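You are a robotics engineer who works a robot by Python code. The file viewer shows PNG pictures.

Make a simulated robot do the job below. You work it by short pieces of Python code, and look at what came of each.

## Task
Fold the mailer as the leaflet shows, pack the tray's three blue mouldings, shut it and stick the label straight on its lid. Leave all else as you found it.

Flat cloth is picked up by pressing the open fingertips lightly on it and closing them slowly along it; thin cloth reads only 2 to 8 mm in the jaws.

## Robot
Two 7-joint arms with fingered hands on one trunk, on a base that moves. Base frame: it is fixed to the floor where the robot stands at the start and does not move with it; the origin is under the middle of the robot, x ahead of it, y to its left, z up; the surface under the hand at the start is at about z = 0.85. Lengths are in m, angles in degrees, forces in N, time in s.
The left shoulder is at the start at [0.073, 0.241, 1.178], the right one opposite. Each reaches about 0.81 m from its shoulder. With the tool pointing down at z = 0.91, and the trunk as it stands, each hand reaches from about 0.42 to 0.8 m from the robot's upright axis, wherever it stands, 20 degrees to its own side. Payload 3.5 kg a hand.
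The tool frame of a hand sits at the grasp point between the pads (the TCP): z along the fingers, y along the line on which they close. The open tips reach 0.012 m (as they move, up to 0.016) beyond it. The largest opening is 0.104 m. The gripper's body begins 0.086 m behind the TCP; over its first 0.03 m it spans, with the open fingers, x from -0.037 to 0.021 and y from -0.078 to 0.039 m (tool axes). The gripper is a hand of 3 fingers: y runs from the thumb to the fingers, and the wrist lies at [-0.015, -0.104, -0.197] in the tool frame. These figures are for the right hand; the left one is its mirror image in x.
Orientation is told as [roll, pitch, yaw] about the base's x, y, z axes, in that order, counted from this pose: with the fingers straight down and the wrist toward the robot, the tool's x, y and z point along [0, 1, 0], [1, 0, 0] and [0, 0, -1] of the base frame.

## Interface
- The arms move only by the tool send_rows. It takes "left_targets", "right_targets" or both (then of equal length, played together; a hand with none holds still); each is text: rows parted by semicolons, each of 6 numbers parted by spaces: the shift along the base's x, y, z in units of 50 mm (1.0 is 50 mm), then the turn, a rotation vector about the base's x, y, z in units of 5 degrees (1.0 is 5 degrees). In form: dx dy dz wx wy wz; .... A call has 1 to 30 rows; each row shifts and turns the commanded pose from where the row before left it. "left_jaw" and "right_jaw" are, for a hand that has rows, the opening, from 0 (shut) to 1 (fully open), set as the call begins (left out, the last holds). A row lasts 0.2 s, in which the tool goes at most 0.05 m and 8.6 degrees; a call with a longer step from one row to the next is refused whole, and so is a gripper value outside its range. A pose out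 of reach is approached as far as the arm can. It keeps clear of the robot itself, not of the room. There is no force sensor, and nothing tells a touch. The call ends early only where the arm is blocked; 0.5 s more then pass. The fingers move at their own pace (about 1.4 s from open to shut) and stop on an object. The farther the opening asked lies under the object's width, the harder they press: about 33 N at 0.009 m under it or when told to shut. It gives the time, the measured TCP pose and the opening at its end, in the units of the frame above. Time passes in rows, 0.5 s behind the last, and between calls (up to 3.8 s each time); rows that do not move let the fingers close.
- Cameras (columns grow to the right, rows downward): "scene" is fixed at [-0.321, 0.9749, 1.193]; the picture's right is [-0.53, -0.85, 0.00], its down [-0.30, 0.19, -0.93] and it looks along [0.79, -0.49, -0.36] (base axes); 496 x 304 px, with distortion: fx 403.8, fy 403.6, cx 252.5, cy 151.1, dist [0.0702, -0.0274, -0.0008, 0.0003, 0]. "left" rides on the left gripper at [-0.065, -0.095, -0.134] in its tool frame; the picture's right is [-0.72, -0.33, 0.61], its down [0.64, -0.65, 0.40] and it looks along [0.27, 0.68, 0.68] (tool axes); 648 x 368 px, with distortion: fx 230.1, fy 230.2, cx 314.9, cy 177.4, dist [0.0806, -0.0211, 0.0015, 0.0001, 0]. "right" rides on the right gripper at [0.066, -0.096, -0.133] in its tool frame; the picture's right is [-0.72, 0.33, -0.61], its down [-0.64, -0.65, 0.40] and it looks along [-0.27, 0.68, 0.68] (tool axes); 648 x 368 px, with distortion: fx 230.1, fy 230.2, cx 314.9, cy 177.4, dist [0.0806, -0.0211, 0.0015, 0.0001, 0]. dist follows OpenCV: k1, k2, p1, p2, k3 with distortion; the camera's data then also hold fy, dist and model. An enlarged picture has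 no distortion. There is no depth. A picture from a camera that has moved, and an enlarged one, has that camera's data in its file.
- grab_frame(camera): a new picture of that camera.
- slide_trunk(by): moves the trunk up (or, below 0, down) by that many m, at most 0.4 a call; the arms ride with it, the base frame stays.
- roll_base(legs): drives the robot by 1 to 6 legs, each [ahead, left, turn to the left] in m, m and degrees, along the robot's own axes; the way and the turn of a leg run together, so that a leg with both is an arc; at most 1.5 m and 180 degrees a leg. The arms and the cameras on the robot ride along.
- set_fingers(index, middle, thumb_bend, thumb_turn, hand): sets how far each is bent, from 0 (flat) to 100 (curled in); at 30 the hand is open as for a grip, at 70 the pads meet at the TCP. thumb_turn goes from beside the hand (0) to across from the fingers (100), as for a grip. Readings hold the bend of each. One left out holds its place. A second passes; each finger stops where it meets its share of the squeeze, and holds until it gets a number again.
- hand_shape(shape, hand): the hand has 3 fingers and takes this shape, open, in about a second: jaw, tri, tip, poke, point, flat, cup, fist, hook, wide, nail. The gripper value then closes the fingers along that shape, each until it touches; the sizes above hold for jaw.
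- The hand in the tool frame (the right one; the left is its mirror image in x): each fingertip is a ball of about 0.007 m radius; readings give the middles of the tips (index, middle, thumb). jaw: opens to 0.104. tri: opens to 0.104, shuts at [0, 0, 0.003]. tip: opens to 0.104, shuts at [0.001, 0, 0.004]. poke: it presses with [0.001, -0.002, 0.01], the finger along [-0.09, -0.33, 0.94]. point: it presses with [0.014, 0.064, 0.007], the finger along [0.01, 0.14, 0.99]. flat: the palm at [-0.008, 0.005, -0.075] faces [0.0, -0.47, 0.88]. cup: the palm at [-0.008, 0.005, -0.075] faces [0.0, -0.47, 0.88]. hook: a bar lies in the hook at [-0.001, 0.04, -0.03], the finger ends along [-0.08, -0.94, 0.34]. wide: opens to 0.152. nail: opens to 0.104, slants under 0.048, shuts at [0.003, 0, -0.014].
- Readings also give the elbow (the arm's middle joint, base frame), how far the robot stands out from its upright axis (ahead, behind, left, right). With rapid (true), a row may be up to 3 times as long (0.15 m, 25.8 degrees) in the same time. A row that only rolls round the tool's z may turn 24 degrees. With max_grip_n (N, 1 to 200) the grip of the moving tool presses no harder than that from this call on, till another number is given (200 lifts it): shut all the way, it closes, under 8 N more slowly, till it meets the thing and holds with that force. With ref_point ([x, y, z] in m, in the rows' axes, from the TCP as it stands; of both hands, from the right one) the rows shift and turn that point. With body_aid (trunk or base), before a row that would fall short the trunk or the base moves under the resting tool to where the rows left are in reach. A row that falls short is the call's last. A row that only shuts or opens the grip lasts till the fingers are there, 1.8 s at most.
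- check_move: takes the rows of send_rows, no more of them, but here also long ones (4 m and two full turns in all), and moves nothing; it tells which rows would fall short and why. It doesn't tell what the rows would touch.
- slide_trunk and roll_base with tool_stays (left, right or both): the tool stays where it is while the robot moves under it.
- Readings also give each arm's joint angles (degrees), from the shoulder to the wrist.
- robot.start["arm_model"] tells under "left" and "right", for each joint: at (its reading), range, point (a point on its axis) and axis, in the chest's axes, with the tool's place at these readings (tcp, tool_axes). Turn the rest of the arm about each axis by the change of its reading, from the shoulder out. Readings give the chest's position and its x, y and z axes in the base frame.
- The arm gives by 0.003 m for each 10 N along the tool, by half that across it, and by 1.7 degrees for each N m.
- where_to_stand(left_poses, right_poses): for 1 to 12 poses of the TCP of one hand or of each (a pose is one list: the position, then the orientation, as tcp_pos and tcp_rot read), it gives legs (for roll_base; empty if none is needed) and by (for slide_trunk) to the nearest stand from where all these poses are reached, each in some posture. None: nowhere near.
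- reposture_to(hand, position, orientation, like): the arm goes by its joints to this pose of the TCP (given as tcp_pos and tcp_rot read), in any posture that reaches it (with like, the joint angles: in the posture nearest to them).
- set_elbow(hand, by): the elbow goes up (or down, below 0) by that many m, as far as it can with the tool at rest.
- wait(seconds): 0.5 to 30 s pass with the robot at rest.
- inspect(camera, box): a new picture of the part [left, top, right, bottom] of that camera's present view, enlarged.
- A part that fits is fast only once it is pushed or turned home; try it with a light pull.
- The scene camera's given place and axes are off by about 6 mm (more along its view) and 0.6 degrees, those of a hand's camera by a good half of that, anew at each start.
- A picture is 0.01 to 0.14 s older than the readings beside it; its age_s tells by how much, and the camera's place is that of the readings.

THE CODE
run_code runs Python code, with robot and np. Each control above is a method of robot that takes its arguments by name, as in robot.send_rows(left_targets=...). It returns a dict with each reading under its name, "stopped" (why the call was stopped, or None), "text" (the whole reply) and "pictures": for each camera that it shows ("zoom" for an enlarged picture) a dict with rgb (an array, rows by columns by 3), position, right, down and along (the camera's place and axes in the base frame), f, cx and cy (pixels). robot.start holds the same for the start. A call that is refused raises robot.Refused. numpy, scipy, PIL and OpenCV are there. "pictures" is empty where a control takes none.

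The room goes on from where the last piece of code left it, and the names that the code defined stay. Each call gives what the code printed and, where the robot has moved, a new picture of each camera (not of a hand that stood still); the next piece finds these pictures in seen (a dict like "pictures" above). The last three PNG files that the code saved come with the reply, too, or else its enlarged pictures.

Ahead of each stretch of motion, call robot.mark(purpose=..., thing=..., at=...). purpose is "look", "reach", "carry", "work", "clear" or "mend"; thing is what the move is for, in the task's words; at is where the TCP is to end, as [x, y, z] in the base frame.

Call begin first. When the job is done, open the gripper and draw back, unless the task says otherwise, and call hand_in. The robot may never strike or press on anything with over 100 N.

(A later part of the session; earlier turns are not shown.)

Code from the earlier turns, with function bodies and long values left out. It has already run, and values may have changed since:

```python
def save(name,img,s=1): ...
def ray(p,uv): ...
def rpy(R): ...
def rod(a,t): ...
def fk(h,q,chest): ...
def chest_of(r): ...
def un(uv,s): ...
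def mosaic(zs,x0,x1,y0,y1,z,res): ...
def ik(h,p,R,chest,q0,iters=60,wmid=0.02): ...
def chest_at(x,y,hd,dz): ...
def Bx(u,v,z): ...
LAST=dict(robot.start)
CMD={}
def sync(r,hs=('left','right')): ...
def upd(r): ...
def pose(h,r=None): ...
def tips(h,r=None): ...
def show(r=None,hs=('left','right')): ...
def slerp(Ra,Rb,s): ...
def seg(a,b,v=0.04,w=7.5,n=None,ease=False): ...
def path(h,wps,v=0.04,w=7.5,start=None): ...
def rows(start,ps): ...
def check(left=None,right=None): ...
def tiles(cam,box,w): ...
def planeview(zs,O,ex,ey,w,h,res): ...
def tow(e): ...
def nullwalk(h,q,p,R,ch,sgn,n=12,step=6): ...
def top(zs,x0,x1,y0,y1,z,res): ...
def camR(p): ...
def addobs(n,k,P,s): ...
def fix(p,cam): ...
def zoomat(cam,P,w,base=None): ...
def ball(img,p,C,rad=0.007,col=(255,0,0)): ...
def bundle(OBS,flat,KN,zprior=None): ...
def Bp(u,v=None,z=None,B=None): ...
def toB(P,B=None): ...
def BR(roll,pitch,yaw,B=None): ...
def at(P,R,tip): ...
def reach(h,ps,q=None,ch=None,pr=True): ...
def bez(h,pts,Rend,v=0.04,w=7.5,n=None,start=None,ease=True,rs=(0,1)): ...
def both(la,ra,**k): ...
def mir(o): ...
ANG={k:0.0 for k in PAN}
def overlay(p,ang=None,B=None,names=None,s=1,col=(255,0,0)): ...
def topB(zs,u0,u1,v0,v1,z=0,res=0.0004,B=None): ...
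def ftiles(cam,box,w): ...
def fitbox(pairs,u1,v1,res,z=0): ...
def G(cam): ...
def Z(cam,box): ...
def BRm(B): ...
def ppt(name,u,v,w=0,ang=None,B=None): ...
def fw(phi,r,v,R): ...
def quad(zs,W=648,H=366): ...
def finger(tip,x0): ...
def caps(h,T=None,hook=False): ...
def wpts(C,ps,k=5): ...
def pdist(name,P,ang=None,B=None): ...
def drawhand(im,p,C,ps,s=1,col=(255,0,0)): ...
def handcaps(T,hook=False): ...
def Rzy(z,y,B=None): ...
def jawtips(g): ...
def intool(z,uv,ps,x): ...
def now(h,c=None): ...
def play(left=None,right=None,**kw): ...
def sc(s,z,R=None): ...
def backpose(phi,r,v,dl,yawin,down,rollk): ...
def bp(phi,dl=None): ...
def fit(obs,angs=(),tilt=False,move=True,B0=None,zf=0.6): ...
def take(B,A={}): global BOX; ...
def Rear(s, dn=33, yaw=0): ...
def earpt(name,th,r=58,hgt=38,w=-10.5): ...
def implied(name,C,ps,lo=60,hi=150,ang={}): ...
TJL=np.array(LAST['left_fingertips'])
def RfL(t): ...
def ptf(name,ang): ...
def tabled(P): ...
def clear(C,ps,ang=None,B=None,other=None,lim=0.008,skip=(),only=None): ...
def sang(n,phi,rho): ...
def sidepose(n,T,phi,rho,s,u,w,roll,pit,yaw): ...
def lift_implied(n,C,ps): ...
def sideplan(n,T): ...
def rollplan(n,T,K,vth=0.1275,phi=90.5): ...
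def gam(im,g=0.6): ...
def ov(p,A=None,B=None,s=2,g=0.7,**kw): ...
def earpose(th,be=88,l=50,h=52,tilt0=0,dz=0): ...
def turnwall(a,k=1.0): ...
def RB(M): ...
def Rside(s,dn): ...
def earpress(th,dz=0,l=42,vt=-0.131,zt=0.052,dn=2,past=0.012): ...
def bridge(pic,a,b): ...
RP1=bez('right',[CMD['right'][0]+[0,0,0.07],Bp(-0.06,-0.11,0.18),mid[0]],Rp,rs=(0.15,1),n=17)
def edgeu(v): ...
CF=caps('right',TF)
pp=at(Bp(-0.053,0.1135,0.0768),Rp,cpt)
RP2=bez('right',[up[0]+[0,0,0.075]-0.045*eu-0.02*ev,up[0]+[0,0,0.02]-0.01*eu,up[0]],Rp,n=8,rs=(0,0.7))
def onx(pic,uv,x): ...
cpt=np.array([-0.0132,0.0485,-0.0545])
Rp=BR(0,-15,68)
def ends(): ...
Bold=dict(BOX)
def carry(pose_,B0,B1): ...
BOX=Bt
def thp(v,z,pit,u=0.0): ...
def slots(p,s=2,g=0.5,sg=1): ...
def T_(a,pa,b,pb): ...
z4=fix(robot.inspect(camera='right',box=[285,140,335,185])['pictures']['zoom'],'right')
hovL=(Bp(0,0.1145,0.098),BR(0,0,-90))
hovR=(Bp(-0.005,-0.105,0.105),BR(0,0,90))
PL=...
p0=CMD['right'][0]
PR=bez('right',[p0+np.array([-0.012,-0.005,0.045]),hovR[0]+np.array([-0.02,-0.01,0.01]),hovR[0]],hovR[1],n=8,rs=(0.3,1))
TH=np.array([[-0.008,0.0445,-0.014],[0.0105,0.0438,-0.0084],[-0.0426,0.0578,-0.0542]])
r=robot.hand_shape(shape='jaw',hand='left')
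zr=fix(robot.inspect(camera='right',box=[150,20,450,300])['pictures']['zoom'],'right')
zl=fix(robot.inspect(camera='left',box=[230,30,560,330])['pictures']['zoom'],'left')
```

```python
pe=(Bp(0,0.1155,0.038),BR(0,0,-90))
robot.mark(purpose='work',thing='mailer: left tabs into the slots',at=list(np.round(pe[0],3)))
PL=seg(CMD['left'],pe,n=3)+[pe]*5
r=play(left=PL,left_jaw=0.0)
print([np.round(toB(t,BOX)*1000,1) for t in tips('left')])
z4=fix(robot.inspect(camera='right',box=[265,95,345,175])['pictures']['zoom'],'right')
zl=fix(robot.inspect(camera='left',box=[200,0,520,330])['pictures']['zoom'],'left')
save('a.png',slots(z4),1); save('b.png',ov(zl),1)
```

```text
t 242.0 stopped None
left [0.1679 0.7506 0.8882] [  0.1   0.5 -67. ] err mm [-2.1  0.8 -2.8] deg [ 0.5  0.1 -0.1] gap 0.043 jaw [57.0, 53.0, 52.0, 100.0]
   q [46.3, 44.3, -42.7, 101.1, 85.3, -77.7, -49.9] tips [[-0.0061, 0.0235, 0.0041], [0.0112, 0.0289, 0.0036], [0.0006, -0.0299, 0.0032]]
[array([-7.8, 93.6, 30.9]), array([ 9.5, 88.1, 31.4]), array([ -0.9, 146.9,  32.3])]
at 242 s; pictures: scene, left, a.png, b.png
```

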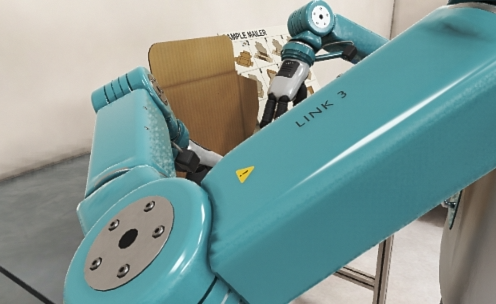

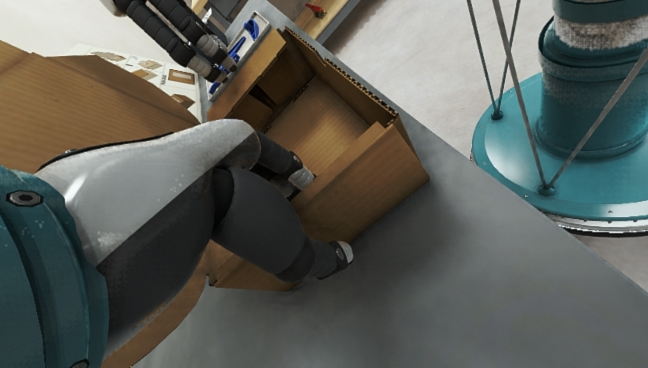

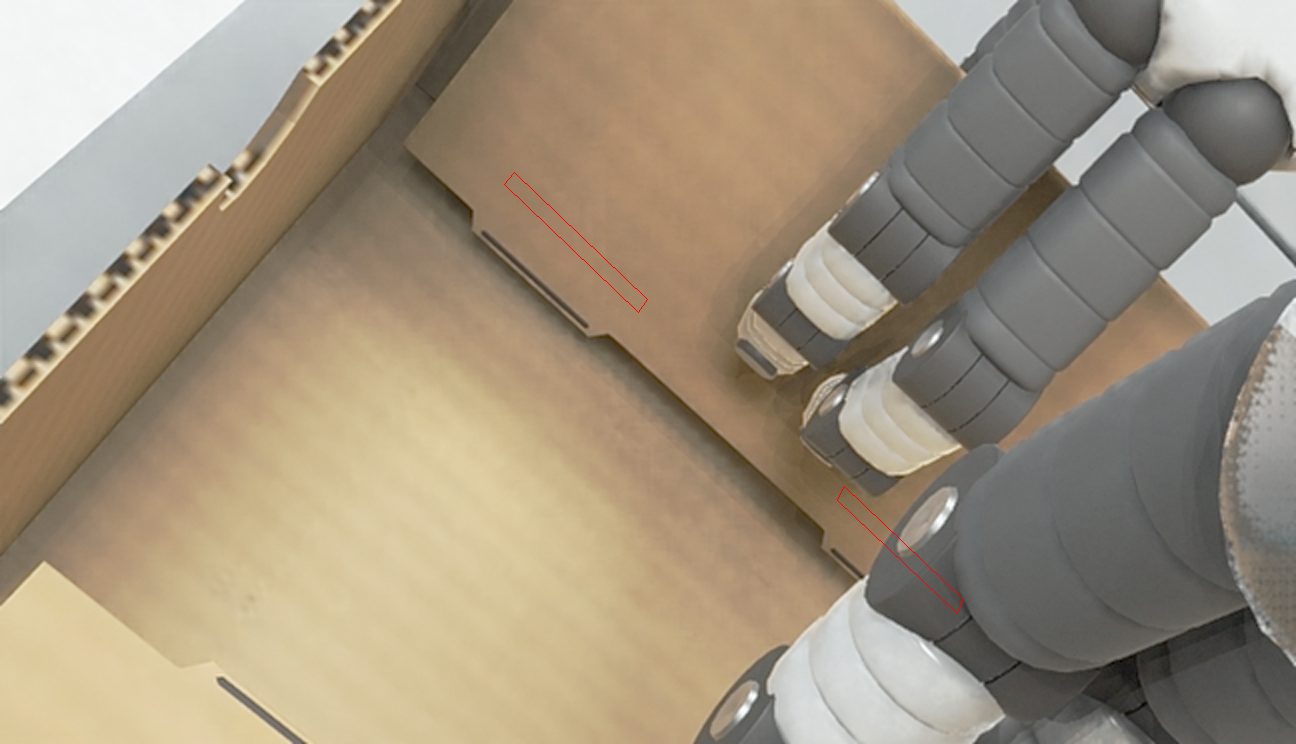

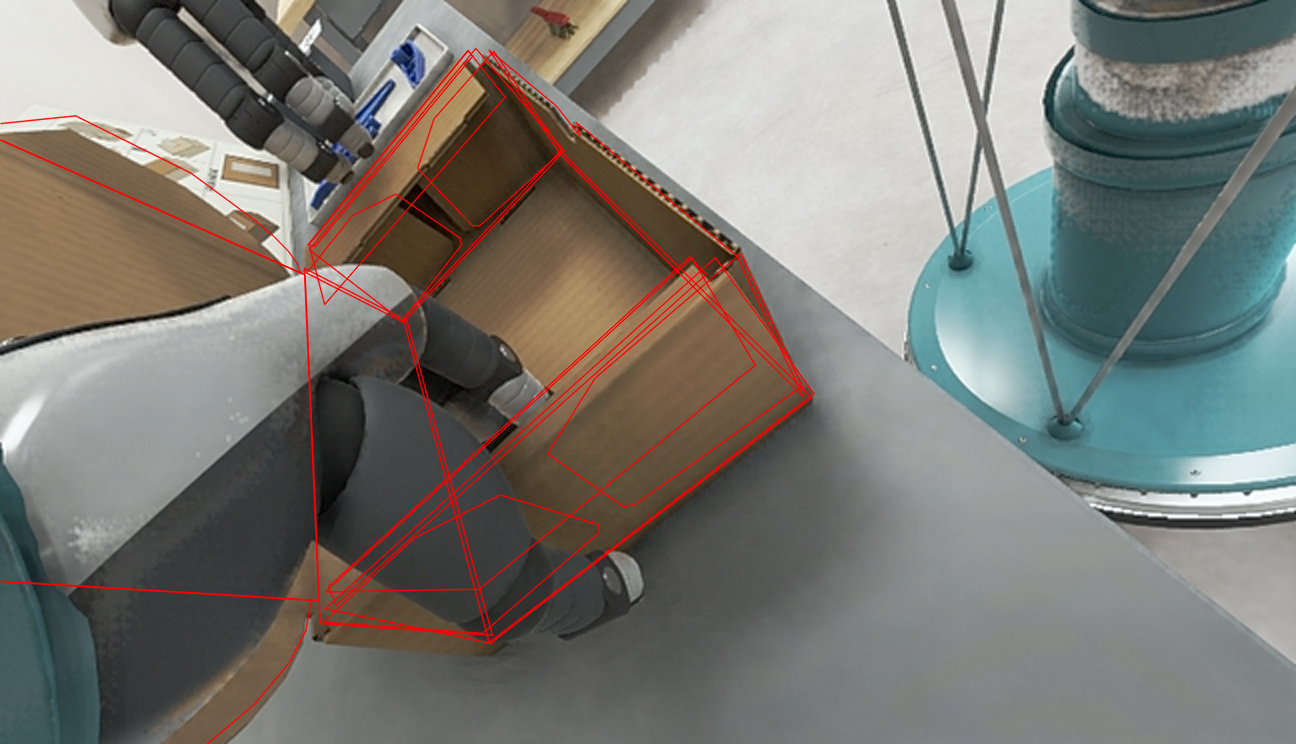

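```python
r=robot.wait(seconds=1); upd(r); show(r,('left',))
print([np.round(toB(t,BOX)*1000,1) for t in tips('left')])
z4=fix(robot.inspect(camera='right',box=[265,95,345,175])['pictures']['zoom'],'right')
zl=fix(robot.inspect(camera='left',box=[200,0,520,330])['pictures']['zoom'],'left')
save('a.png',slots(z4),1); save('b.png',ov(zl),1)
```

```text
t 244.2 stopped None
left [0.1678 0.7505 0.888 ] [  0.    0.5 -67. ] err mm [-2.2  0.7 -3. ] deg [ 0.5  0.2 -0.1] gap 0.0056 jaw [71.0, 71.0, 65.0, 100.0]
   q [46.3, 44.3, -42.7, 101.0, 85.4, -77.7, -50.1] tips [[-0.005, 0.0065, 0.0015], [0.0144, 0.0055, 0.0017], [0.0003, -0.0111, 0.0019]]
[array([ -6.8, 110.5,  33.4]), array([ 12.7, 111.4,  33.3]), array([ -1.4, 128.1,  33.2])]
at 244 s; pictures: scene, left, a.png, b.png
```

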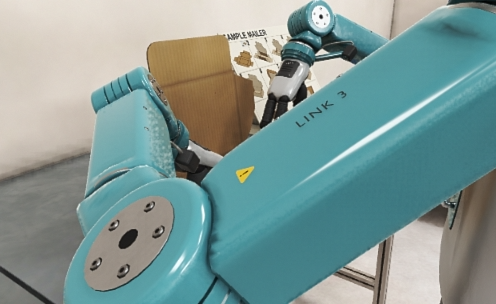

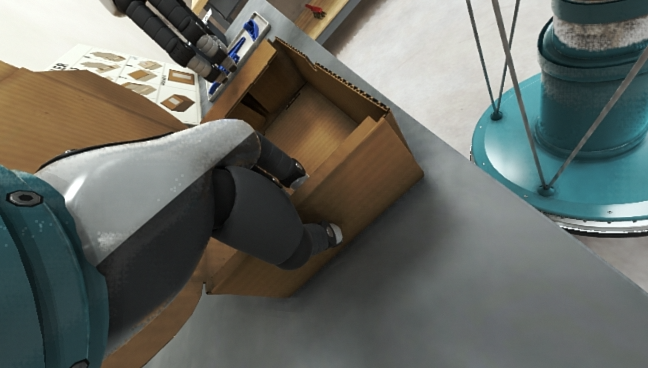

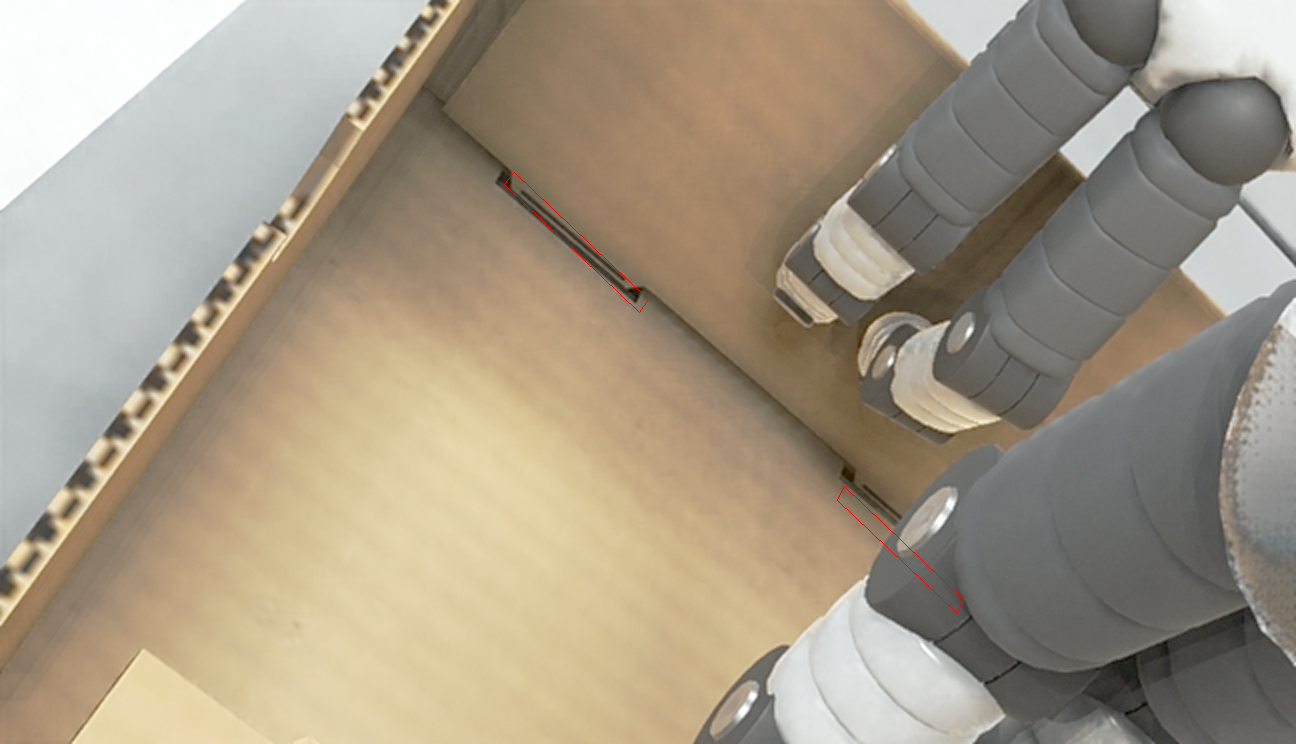

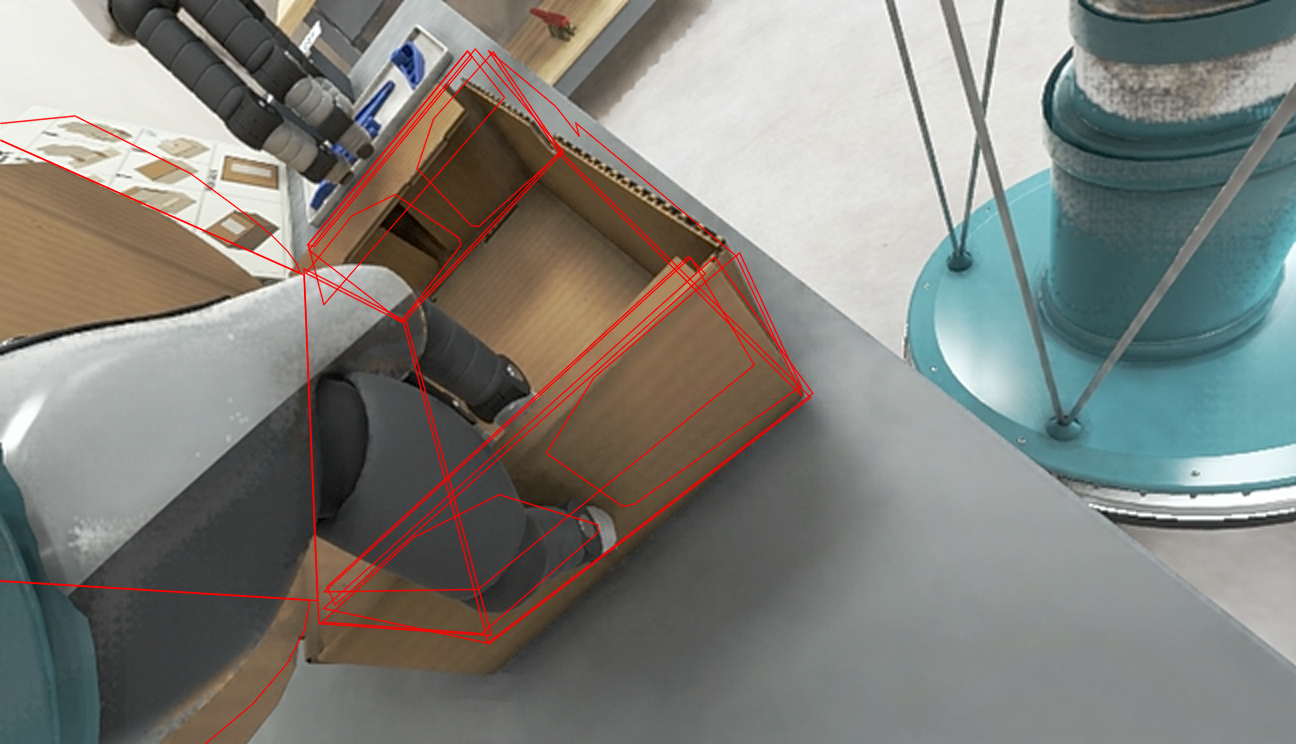

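```python
z0=fix(robot.inspect(camera='right',box=[285,105,325,140])['pictures']['zoom'],'right')
p=CMD['left']; pe=(p[0]-np.array([0,0,0.013]),p[1])
robot.mark(purpose='work',thing='mailer: left tabs into the slots',at=list(np.round(pe[0],3)))
r=play(left=seg(p,pe,n=4))
print([np.round(toB(t,BOX)*1000,1) for t in tips('left')])
z4=fix(robot.inspect(camera='right',box=[285,105,325,140])['pictures']['zoom'],'right')
save('a.png',gam(z0['rgb'],0.55),2); save('b.png',gam(z4['rgb'],0.55),2)
```

```text
t 245.5 stopped None
left [0.1693 0.7498 0.8866] [  0.5   0.2 -67. ] err mm [-0.7 -0.   8.6] deg [ 0.4 -0.4 -0.1] gap 0.006 jaw [71.0, 71.0, 65.0, 100.0]
   q [46.0, 44.0, -42.7, 100.4, 85.0, -77.1, -50.8] tips [[-0.0052, 0.0056, 0.0036], [0.0094, 0.0062, 0.0032], [-0.001, -0.0111, 0.0022]]
[array([ -5.8, 110.1,  29.9]), array([  8.8, 109.5,  30.5]), array([ -1.6, 126.8,  31.4])]
at 246 s; pictures: scene, a.png, b.png
```

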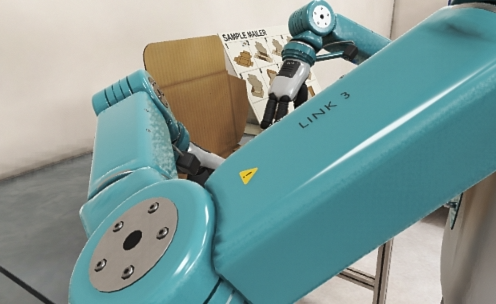

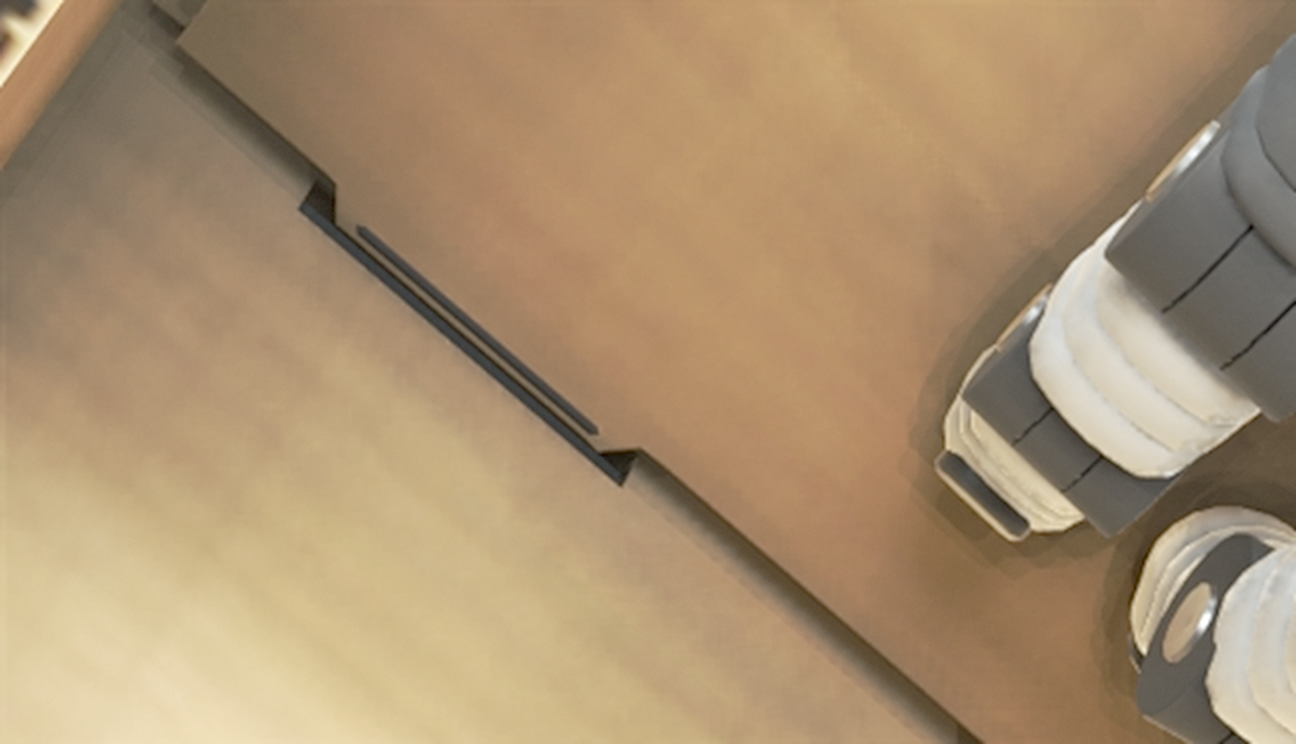

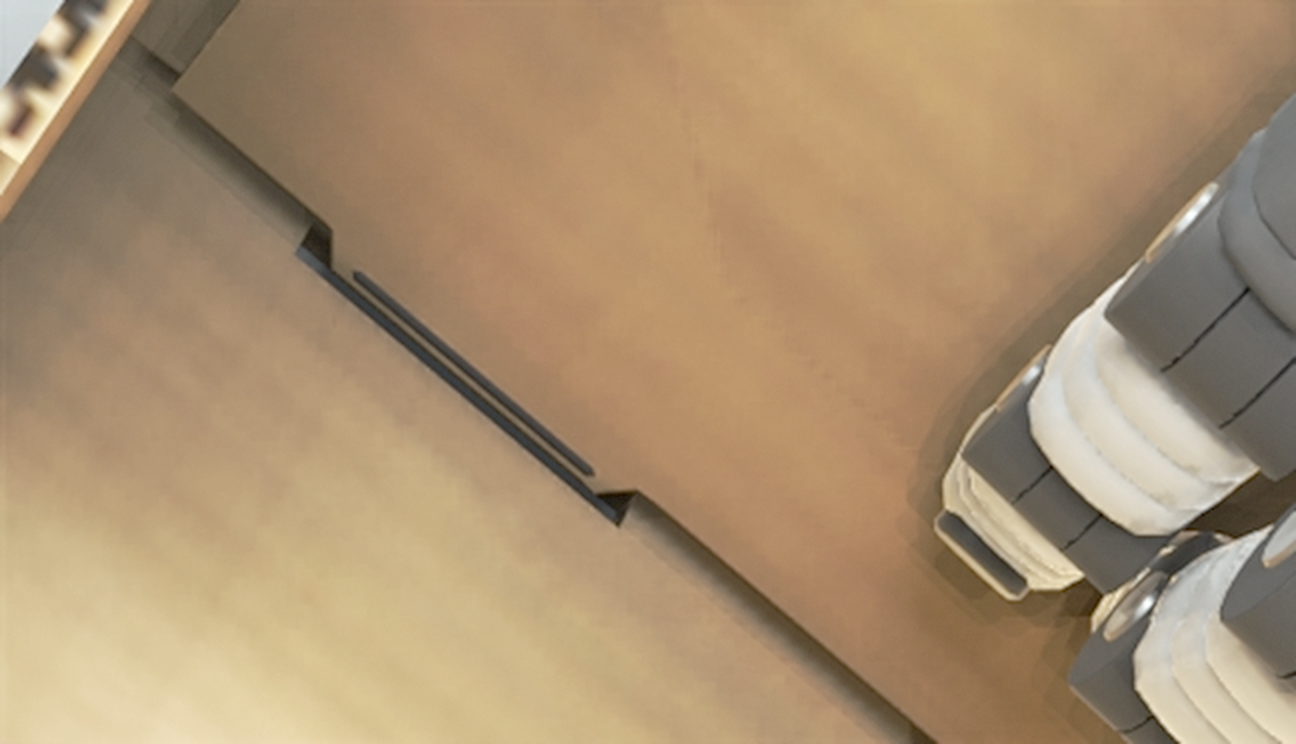

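```python
r=robot.wait(seconds=30); upd(r); show(r,('left',))
z4=fix(robot.inspect(camera='right',box=[285,105,325,140])['pictures']['zoom'],'right')
zl=fix(robot.inspect(camera='left',box=[340,80,430,160])['pictures']['zoom'],'left')
save('a.png',gam(z4['rgb'],0.55),2); save('b.png',gam(zl['rgb'],0.55),2)
```

```text
t 275.5 stopped None
left [0.1694 0.7511 0.8862] [  0.6   0.2 -67.1] err mm [-0.6  1.3  8.2] deg [ 0.4 -0.5 -0.2] gap 0.0061 jaw [71.0, 71.0, 65.0, 100.0]
   q [46.1, 44.0, -42.7, 100.4, 85.0, -77.1, -50.8] tips [[-0.0052, 0.0056, 0.0036], [0.0088, 0.0065, 0.0031], [-0.0013, -0.0109, 0.0018]]
at 276 s; pictures: scene, a.png, b.png
```

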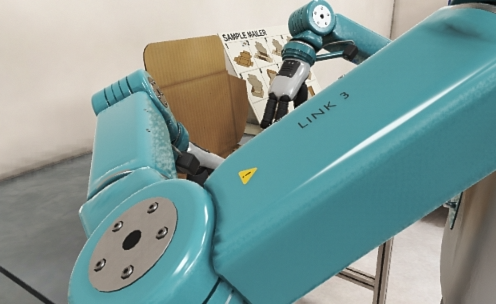

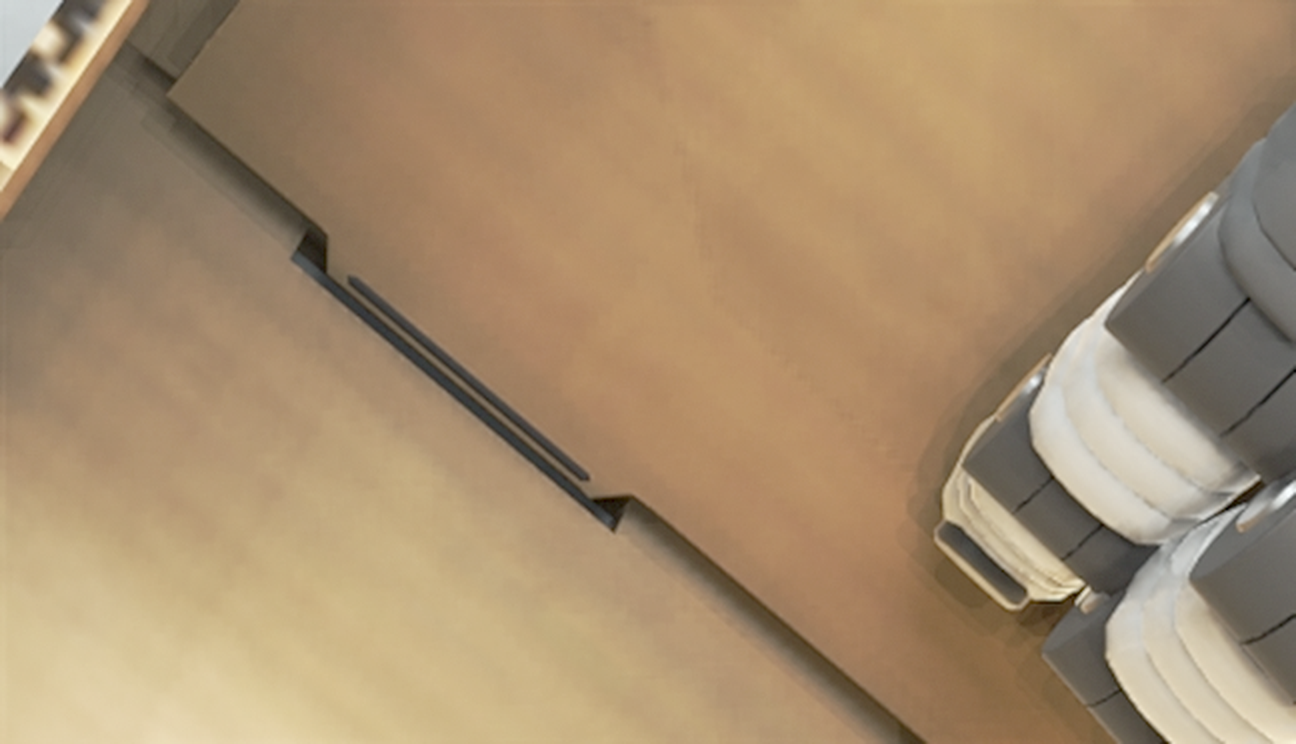

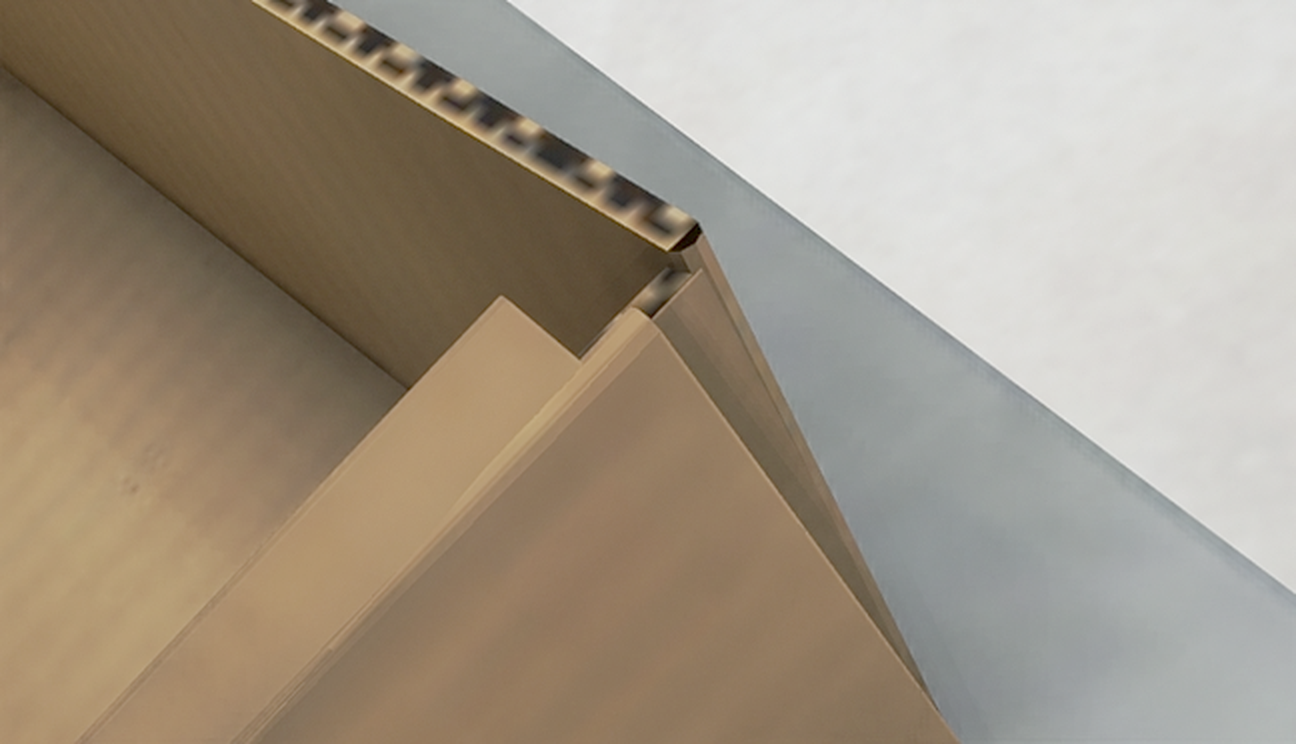

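```python
zL=fix(robot.inspect(camera='left',box=[200,0,520,330])['pictures']['zoom'],'left')
zR=fix(robot.inspect(camera='right',box=[150,40,450,350])['pictures']['zoom'],'right')
zs=fix(robot.inspect(camera='scene',box=[110,20,330,200])['pictures']['zoom'],'scene')
save('a.png',gam(zL['rgb'],0.6),2); save('b.png',gam(zR['rgb'],0.6),2); save('c.png',gam(zs['rgb'],0.7),2)
```

```text
at 276 s; pictures: a.png, b.png, c.png
```

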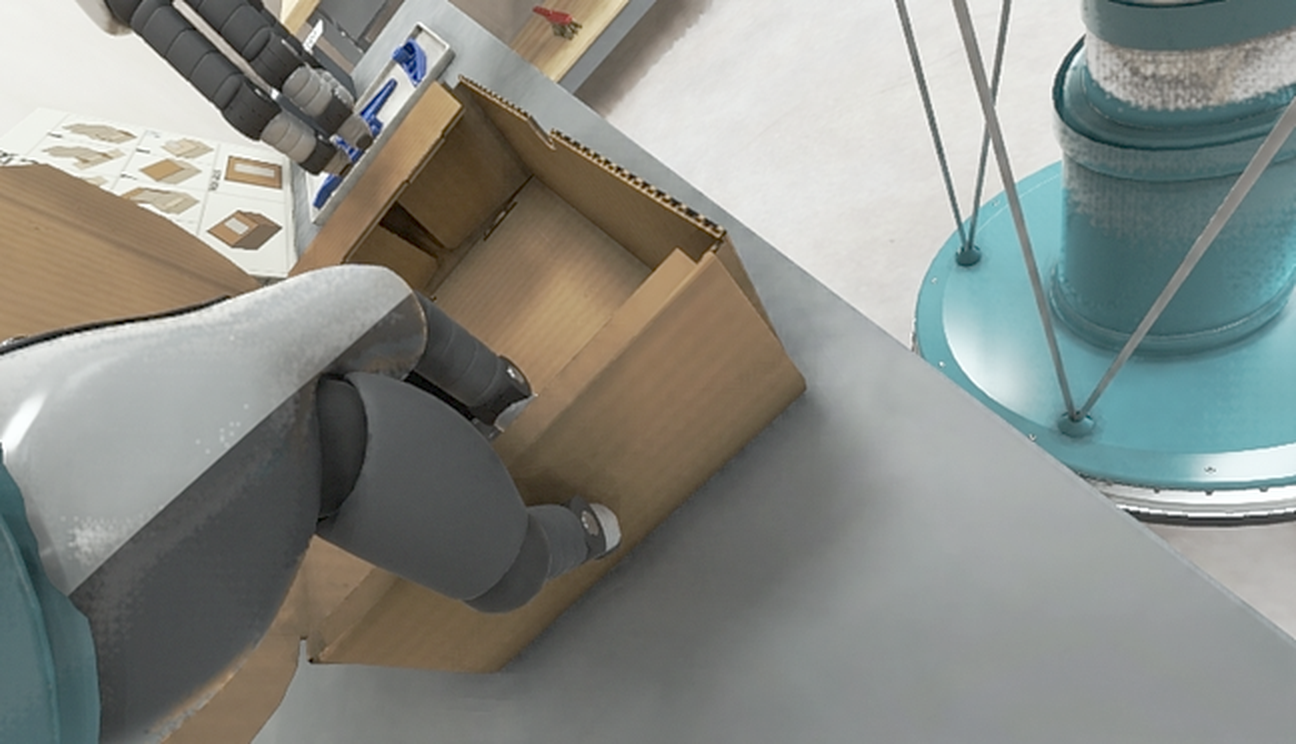

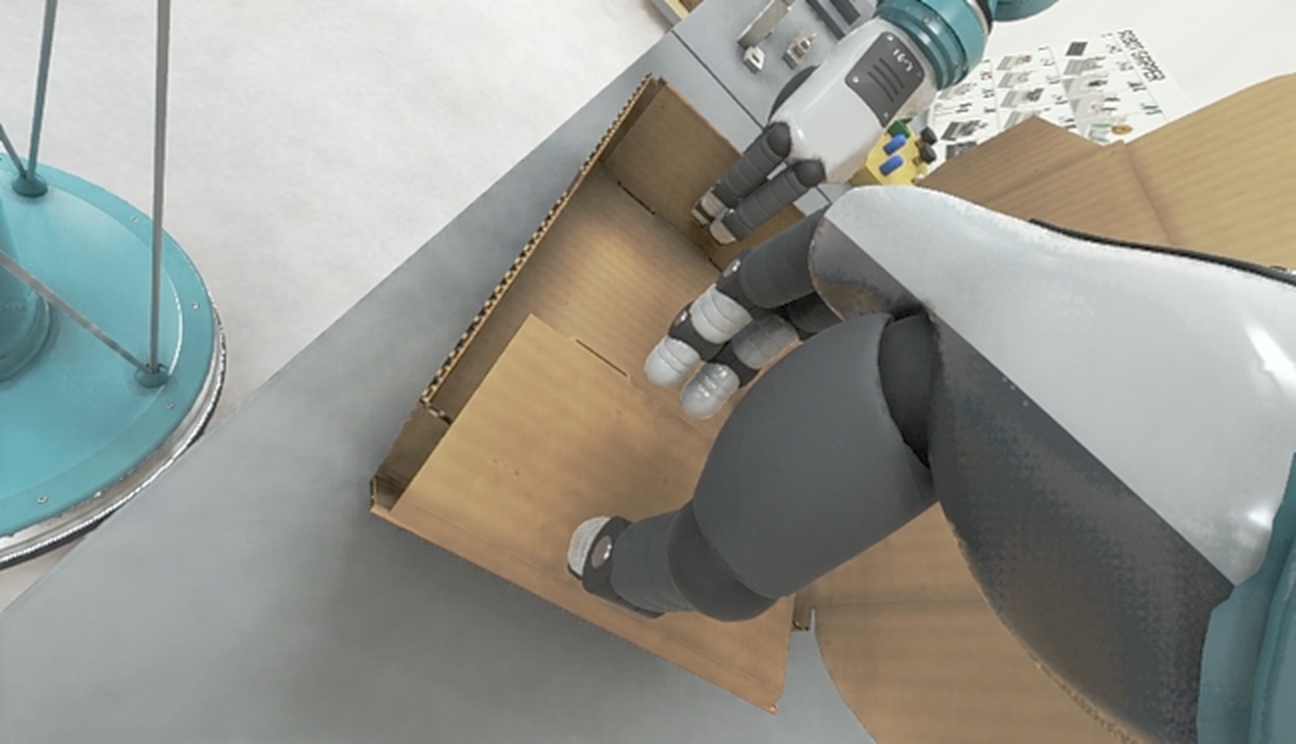

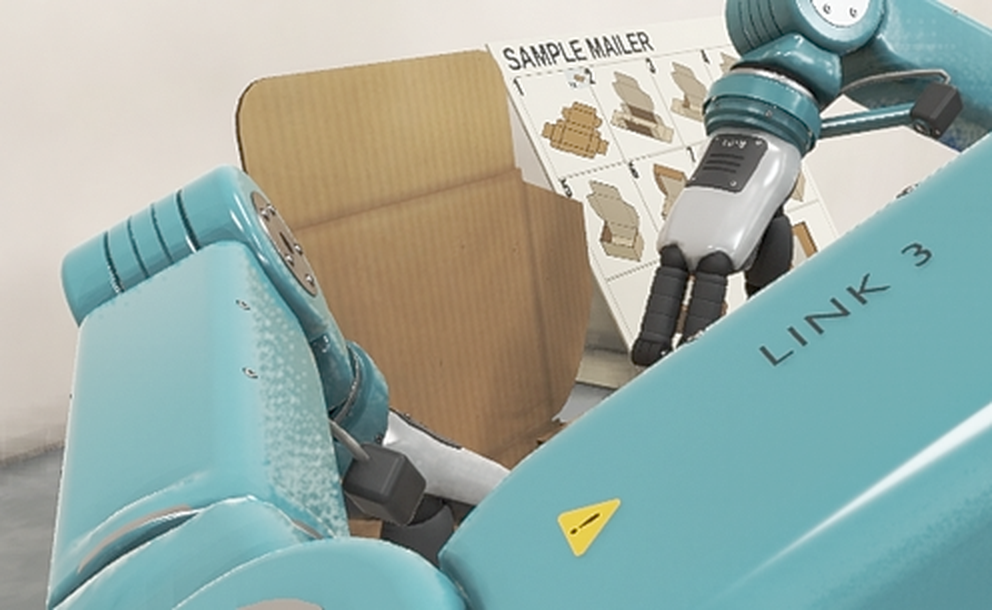

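```python
obs=[(zR,un((371,481),2),'front',(-76.5,-115.5,-3)),
     (zR,un((421,400),2),'front',(-148.5,-115.5,-3)),
     (zR,un((647,74),2),'front',(-148.5,115.5,-3)),
     (zR,un((371,510),2),'outR',(-78,-192,-3)),
     (zR,un((775,713),2),'outR',(78,-192,-3)),
     (zR,un((531,314),2),'inR',(-70.7,-269,-3)),
     (zR,un((1035,116),2),'wingL',(270,170.7,0)),
     (zR,un((810,630),2),'back',(149.5,-115.5,-3)),
     (zs,un((583,203),2),'wingR',(270,-170.7,0)),
     (zs,un((521,168),2),'lid',(298.7,-107.5,0)),
     (zL,un((806,387),2),'outL',(-78,118.5,-3)),
     (zL,un((499,672),2),'outL',(78,118.5,-3)),
     (zL,un((714,255),2),'outL',(-78,192,-3)),
     (zL,un((727,231),2),'front',(-148.5,115.5,-3)),
     (zL,un((463,75),2),'front',(-148.5,-115.5,-3)),
     (zL,un((461,106),2),'inR',(-70.7,-269,-3)),
     (zL,un((533,176),2),'base',(-76.5,-113,0)),
    ]
res=fit(obs,angs=('lid','front','back','outR','inR','outL'),B0=BOX)
take(*res); BOX['C'][2]=0.853; BOX.pop('pi',None); BOX.pop('ro',None)
def onu(p,px,u):
    o=p['position']; d=ray(p,px); d=np.ravel(d[-1] if isinstance(d,tuple) else d)
    n=Bp(1,0,0)-Bp(0,0,0); t=(np.dot(Bp(u,0,0)-o,n))/np.dot(d,n); return toB(o+t*d,BOX)*1000
a=onu(zl,un((580,358),2),-0.074); b=onu(zl,un((501,296),2),-0.074)
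print(np.round(a,1),np.round(b,1),np.degrees(np.arctan2(b[2]-a[2],a[1]-b[1])))
print([np.round(toB(t,BOX)*1000,1) for t in tips('left')])
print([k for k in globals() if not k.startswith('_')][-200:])
```

```text
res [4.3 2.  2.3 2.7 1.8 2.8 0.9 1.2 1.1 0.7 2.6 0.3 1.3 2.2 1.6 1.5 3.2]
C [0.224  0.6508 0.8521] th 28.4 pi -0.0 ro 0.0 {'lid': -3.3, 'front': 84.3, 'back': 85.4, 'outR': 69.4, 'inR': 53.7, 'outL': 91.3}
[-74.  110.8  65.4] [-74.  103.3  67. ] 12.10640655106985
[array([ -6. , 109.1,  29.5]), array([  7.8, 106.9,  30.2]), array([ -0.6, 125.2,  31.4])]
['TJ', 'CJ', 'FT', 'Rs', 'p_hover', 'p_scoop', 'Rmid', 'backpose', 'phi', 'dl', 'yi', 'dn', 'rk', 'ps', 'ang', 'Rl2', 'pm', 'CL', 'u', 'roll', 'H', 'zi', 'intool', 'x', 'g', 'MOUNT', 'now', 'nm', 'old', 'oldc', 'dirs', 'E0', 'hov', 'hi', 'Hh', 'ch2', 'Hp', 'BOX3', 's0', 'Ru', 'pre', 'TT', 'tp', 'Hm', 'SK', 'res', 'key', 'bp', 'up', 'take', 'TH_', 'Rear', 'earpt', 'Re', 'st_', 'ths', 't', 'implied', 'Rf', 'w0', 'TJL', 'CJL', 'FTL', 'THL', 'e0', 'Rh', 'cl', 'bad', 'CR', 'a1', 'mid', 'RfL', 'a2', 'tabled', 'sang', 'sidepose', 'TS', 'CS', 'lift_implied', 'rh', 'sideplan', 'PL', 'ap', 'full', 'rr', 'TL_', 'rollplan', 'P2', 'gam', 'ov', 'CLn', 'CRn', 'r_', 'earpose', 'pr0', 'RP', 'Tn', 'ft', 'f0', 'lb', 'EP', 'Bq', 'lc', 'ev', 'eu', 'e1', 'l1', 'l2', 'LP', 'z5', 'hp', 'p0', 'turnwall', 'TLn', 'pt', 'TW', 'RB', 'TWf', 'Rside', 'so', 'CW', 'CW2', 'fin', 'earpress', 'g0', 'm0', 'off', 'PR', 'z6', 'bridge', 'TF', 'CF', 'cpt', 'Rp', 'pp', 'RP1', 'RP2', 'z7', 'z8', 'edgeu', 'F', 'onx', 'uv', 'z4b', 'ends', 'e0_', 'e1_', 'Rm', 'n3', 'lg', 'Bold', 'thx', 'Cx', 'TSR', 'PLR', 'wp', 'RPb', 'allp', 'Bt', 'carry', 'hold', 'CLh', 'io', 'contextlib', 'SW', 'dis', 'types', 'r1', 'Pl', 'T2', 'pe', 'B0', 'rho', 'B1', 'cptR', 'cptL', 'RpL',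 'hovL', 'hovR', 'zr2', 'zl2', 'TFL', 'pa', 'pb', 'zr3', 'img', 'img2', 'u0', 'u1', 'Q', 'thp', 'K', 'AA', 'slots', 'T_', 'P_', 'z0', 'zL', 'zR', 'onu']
at 276 s; pictures: none, as the robot has not moved
```

```python
print(Bold, rpy(Rp))
for L_ in (RP1,RP2):
    for p in L_[-3:]:
        print(np.round(toB(p[0]+p[1]@cpt,Bold)*1000,1), np.round(rpy(p[1]),1))
print(pp if not isinstance(pp,tuple) else np.round(toB(pp[0]+pp[1]@cpt,Bold)*1000,1))
for c_ in CF: print(c_)
print()
for c_ in caps('left',TJL): print(c_)
```

```text
{'C': array([0.2291, 0.5897, 0.853 ]), 'th': 41.397200048771126} [  0.     -15.     103.6007]
[-79.2 -14.8 233.5] [  7.5 -20.4  94.8]
[-81.5   1.2 232.4] [  3.2 -18.1  98.8]
[-83.3  14.2 230.8] [  0.  -16.  101.8]
[-62.  117.  100.6] [  0.  -25.  103.6]
[-56.3 118.9  89.9] [  0.  -25.  103.6]
[-53.3 119.   84.2] [  0.  -25.  103.6]
[-53.3 119.   82.2]
('index1', array([ 0.011,  0.029, -0.076]), array([ 0.0108,  0.0717, -0.0588]), 0.0095)
('index2', array([ 0.0108,  0.0717, -0.0588]), array([ 0.0108,  0.0888, -0.0354]), 0.0092)
('index3', array([ 0.0108,  0.0888, -0.0354]), array([ 0.0107,  0.0937, -0.021 ]), 0.0073)
('middle1', array([-0.014,  0.029, -0.076]), array([-0.0125,  0.0669, -0.0456]), 0.0095)
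('middle2', array([-0.0125,  0.0669, -0.0456]), array([-0.0115,  0.0909, -0.0264]), 0.0092)
('middle3', array([-0.0115,  0.0909, -0.0264]), array([-0.011 ,  0.1034, -0.0164]), 0.0073)
('thumb1', array([ 0.003, -0.034, -0.097]), array([ 0.0237,  0.0067, -0.0725]), 0.015)
('thumb2', array([ 0.0237,  0.0067, -0.0725]), array([ 0.038 ,  0.0349, -0.0554]), 0.0105)
('thumb3', array([ 0.038 ,  0.0349, -0.0554]), array([ 0.0468,  0.0522, -0.045 ]), 0.0078)
('knuckles', array([ 0.01 ,  0.024, -0.08 ]), array([-0.015,  0.024, -0.08 ]), 0.012)
('palm', array([ 0.002,  0.008, -0.092]), array([-0.004, -0.05 , -0.135]), 0.018)
('palm', array([-0.014,  0.008, -0.092]), array([-0.02 , -0.05 , -0.135]), 0.018)
('flange', array([-0.015, -0.062, -0.15 ]), array([-0.015, -0.075, -0.165]), 0.035)
('wrist', array([-0.015, -0.104, -0.197]), array([-0.015, -0.11 , -0.205]), 0.046)
('cam', array([ 0.068, -0.102, -0.139]), array([ 0.07 , -0.108, -0.145]), 0.018)
('bracket', array([ 0.062, -0.1  , -0.142]), array([ 0.   , -0.075, -0.145]), 0.009)

('index1', array([-0.011,  0.029, -0.076]), array([-0.0083,  0.0498, -0.035 ]), 0.0095)
('index2', array([-0.0083,  0.0498, -0.035 ]), array([-0.0066,  0.0416, -0.0072]), 0.0092)
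('index3', array([-0.0066,  0.0416, -0.0072]), array([-0.0057,  0.0317,  0.0044]), 0.0073)
('middle1', array([ 0.014,  0.029, -0.076]), array([ 0.0123,  0.0496, -0.0349]), 0.0095)
('middle2', array([ 0.0123,  0.0496, -0.0349]), array([ 0.0113,  0.0413, -0.0071]), 0.0092)
('middle3', array([ 0.0113,  0.0413, -0.0071]), array([0.0107, 0.0315, 0.0045]), 0.0073)
('thumb1', array([-0.003, -0.034, -0.097]), array([-0.0017, -0.0336, -0.055 ]), 0.015)
('thumb2', array([-0.0017, -0.0336, -0.055 ]), array([-0.0006, -0.0332, -0.019 ]), 0.0105)
('thumb3', array([-0.0006, -0.0332, -0.019 ]), array([ 0.0001, -0.033 ,  0.003 ]), 0.0078)
('knuckles', array([-0.01 ,  0.024, -0.08 ]), array([ 0.015,  0.024, -0.08 ]), 0.012)
('palm', array([-0.002,  0.008, -0.092]), array([ 0.004, -0.05 , -0.135]), 0.018)
('palm', array([ 0.014,  0.008, -0.092]), array([ 0.02 , -0.05 , -0.135]), 0.018)
('flange', array([ 0.015, -0.062, -0.15 ]), array([ 0.015, -0.075, -0.165]), 0.035)
('wrist', array([ 0.015, -0.104, -0.197]), array([ 0.015, -0.11 , -0.205]), 0.046)
('cam', array([-0.068, -0.102, -0.139]), array([-0.07 , -0.108, -0.145]), 0.018)
('bracket', array([-0.062, -0.1  , -0.142]), array([-0.   , -0.075, -0.145]), 0.009)
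at 276 s; pictures: none, as the robot has not moved
```

```python
ANG['brL']=77; ANG['inL']=103
Rp=BR(0,-15,62)
pa=at(Bp(-0.053,0.115,0.088),Rp,cpt); pb=at(Bp(-0.053,0.115,0.056),Rp,cpt)
CLs=caps('left',np.array(LAST['left_fingertips']))
p0=CMD['right'][0]
PR=bez('right',[p0+np.array([-0.05,0.02,0.0]),pa[0]+np.array([0.0,-0.05,0.06]),pa[0]],Rp,n=8,rs=(0,0.85))
for p in PR+[at(Bp(-0.053,0.115,0.073),Rp,cpt)]:
    print(np.round(toB(p[0]+p[1]@cpt,BOX)*1000),clear(CF,p,ANG,BOX,other=(CLs,pose('left')),lim=0.008))
PR2=PR+seg(pa,pb,n=4)
print(robot.check_move(right_targets=rows(CMD['right'],PR2))['text'])
```

```text
[-15. -49. 160.] {}
[-26. -32. 160.] {}
[-39.  -6. 156.] {}
[-50.  26. 148.] {'middle2-other': 5.3, 'middle3-other': -5.7}
[-58.  57. 135.] {'middle2-other': 0.1, 'middle3-other': 2.0}
[-60.  82. 120.] {'middle3-other': 2.9}
[-58. 103. 102.] {'middle2-other': 4.2, 'middle3-other': 5.4}
[-53. 115.  88.] {'middle1-brL': 7.2, 'middle2-other': 6.8}
[-53. 115.  73.] {'index1-front': 7.6, 'middle1-feL': -2.1, 'middle2-feL': 6.8, 'index1-outL': 5.9, 'middle1-outL': -4.3, 'middle2-outL': 5.5, 'index1-brL': 5.1, 'middle1-brL': -4.9, 'middle2-brL': 7.2, 'index1-inL': 6.2, 'middle1-inL': -3.8}
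every row is in reach
right fingertips at the last pose, as now bent (base frame): [[0.104, 0.725, 0.85], [0.121, 0.725, 0.85], [0.111, 0.664, 0.835]]
at 276 s; pictures: scene
```

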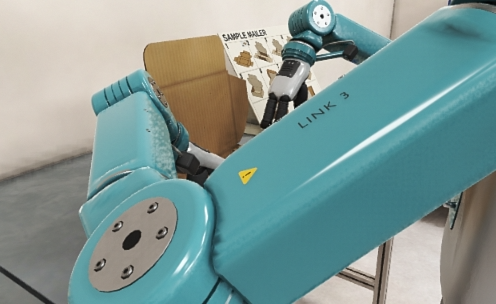

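```python
Rp=BR(0,-15,63)
pa=at(Bp(-0.056,0.115,0.088),Rp,cpt); pb=at(Bp(-0.055,0.115,0.056),Rp,cpt)
c1=at(Bp(-0.10,-0.03,0.15),Rp,cpt)[0]; c2=at(Bp(-0.10,0.07,0.115),Rp,cpt)[0]
PR=bez('right',[c1,c2,pa[0]],Rp,n=8,rs=(0,0.7))
for p in PR+[at(Bp(-0.055,0.115,0.076),Rp,cpt)]:
    print(np.round(toB(p[0]+p[1]@cpt,BOX)*1000),clear(CF,p,ANG,BOX,other=(CLs,pose('left')),lim=0.010))
PR2=PR+seg(pa,pb,n=4)
print(robot.check_move(right_targets=rows(CMD['right'],PR2))['text'])
```

```text
[-30. -47. 156.] {}
[-54. -28. 149.] {}
[-73.  -3. 140.] {}
[-83.  26. 129.] {}
[-84.  55. 117.] {}
[-77.  82. 105.] {'middle2-outL': 9.3, 'middle2-brL': 8.5}
[-66. 103.  95.] {'middle1-outL': 9.8, 'middle2-outL': 9.1, 'middle1-brL': 8.6, 'middle2-brL': 8.5}
[-56. 115.  88.] {'middle1-outL': 8.2, 'middle1-brL': 7.2, 'middle1-inL': 9.8}
[-55. 115.  76.] {'middle1-feL': 0.0, 'middle2-feL': 7.2, 'index1-outL': 8.5, 'middle1-outL': -2.5, 'middle2-outL': 5.7, 'index1-brL': 8.0, 'middle1-brL': -2.5, 'middle2-brL': 6.9, 'index1-inL': 9.6, 'middle1-inL': -0.8}
every row is in reach
right fingertips at the last pose, as now bent (base frame): [[0.102, 0.724, 0.85], [0.119, 0.724, 0.85], [0.11, 0.663, 0.835]]
at 276 s; pictures: scene
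```

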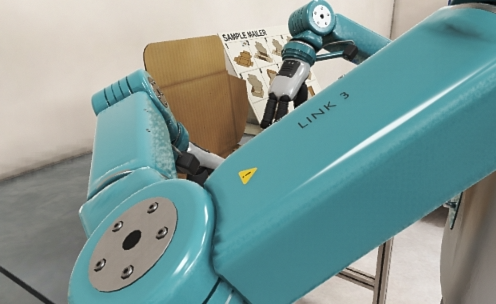

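```python
robot.mark(purpose='work',thing='mailer: left tabs into the slots',at=list(np.round(pb[0],3)))
p=CMD['left']; r=play(left=seg(p,(p[0]+np.array([0,0,0.008]),p[1]),n=2),max_grip_n=10)
r=robot.hand_shape(shape='flat',hand='right'); upd(r)
r=play(right=PR2,max_grip_n=200)
print(np.round(toB(pose('right')[0]+pose('right')[1]@cpt,BOX)*1000,1))
zR=G('right')
zl=fix(robot.inspect(camera='left',box=[300,60,440,200])['pictures']['zoom'],'left')
save('a.png',slots(zR),1); save('b.png',gam(zl['rgb'],0.55),2)
```

```text
t 276.4 stopped None
left [0.1705 0.7501 0.8859] [  0.2   0.4 -67. ] err mm [ 0.5  0.3 -0.1] deg [ 0.4 -0.  -0.1] gap 0.0078 jaw [70.0, 70.0, 65.0, 100.0]
   q [46.3, 43.9, -42.8, 100.6, 85.0, -77.5, -50.3] tips [[-0.0057, 0.0071, 0.003], [0.0114, 0.0062, 0.003], [-0.0008, -0.012, 0.0016]]
t 280.3 stopped None
right [0.1083 0.6961 0.8541] [ -0.5 -16.3  91.7] err mm [-0.2  3.3 10.3] deg [ 1.3 -0.4  0.2] gap 0.0 flat [0.0, 0.0, 70.0, 0.0]
   q [37.2, 7.3, -64.7, 102.6, 30.3, -54.2, 1.0] tips [[0.0117, 0.0959, -0.0252], [-0.011, 0.1089, -0.0224], [0.0403, 0.0558, -0.0473]]
[-54.8 117.   67.1]
at 280 s; pictures: scene, right, a.png, b.png
```

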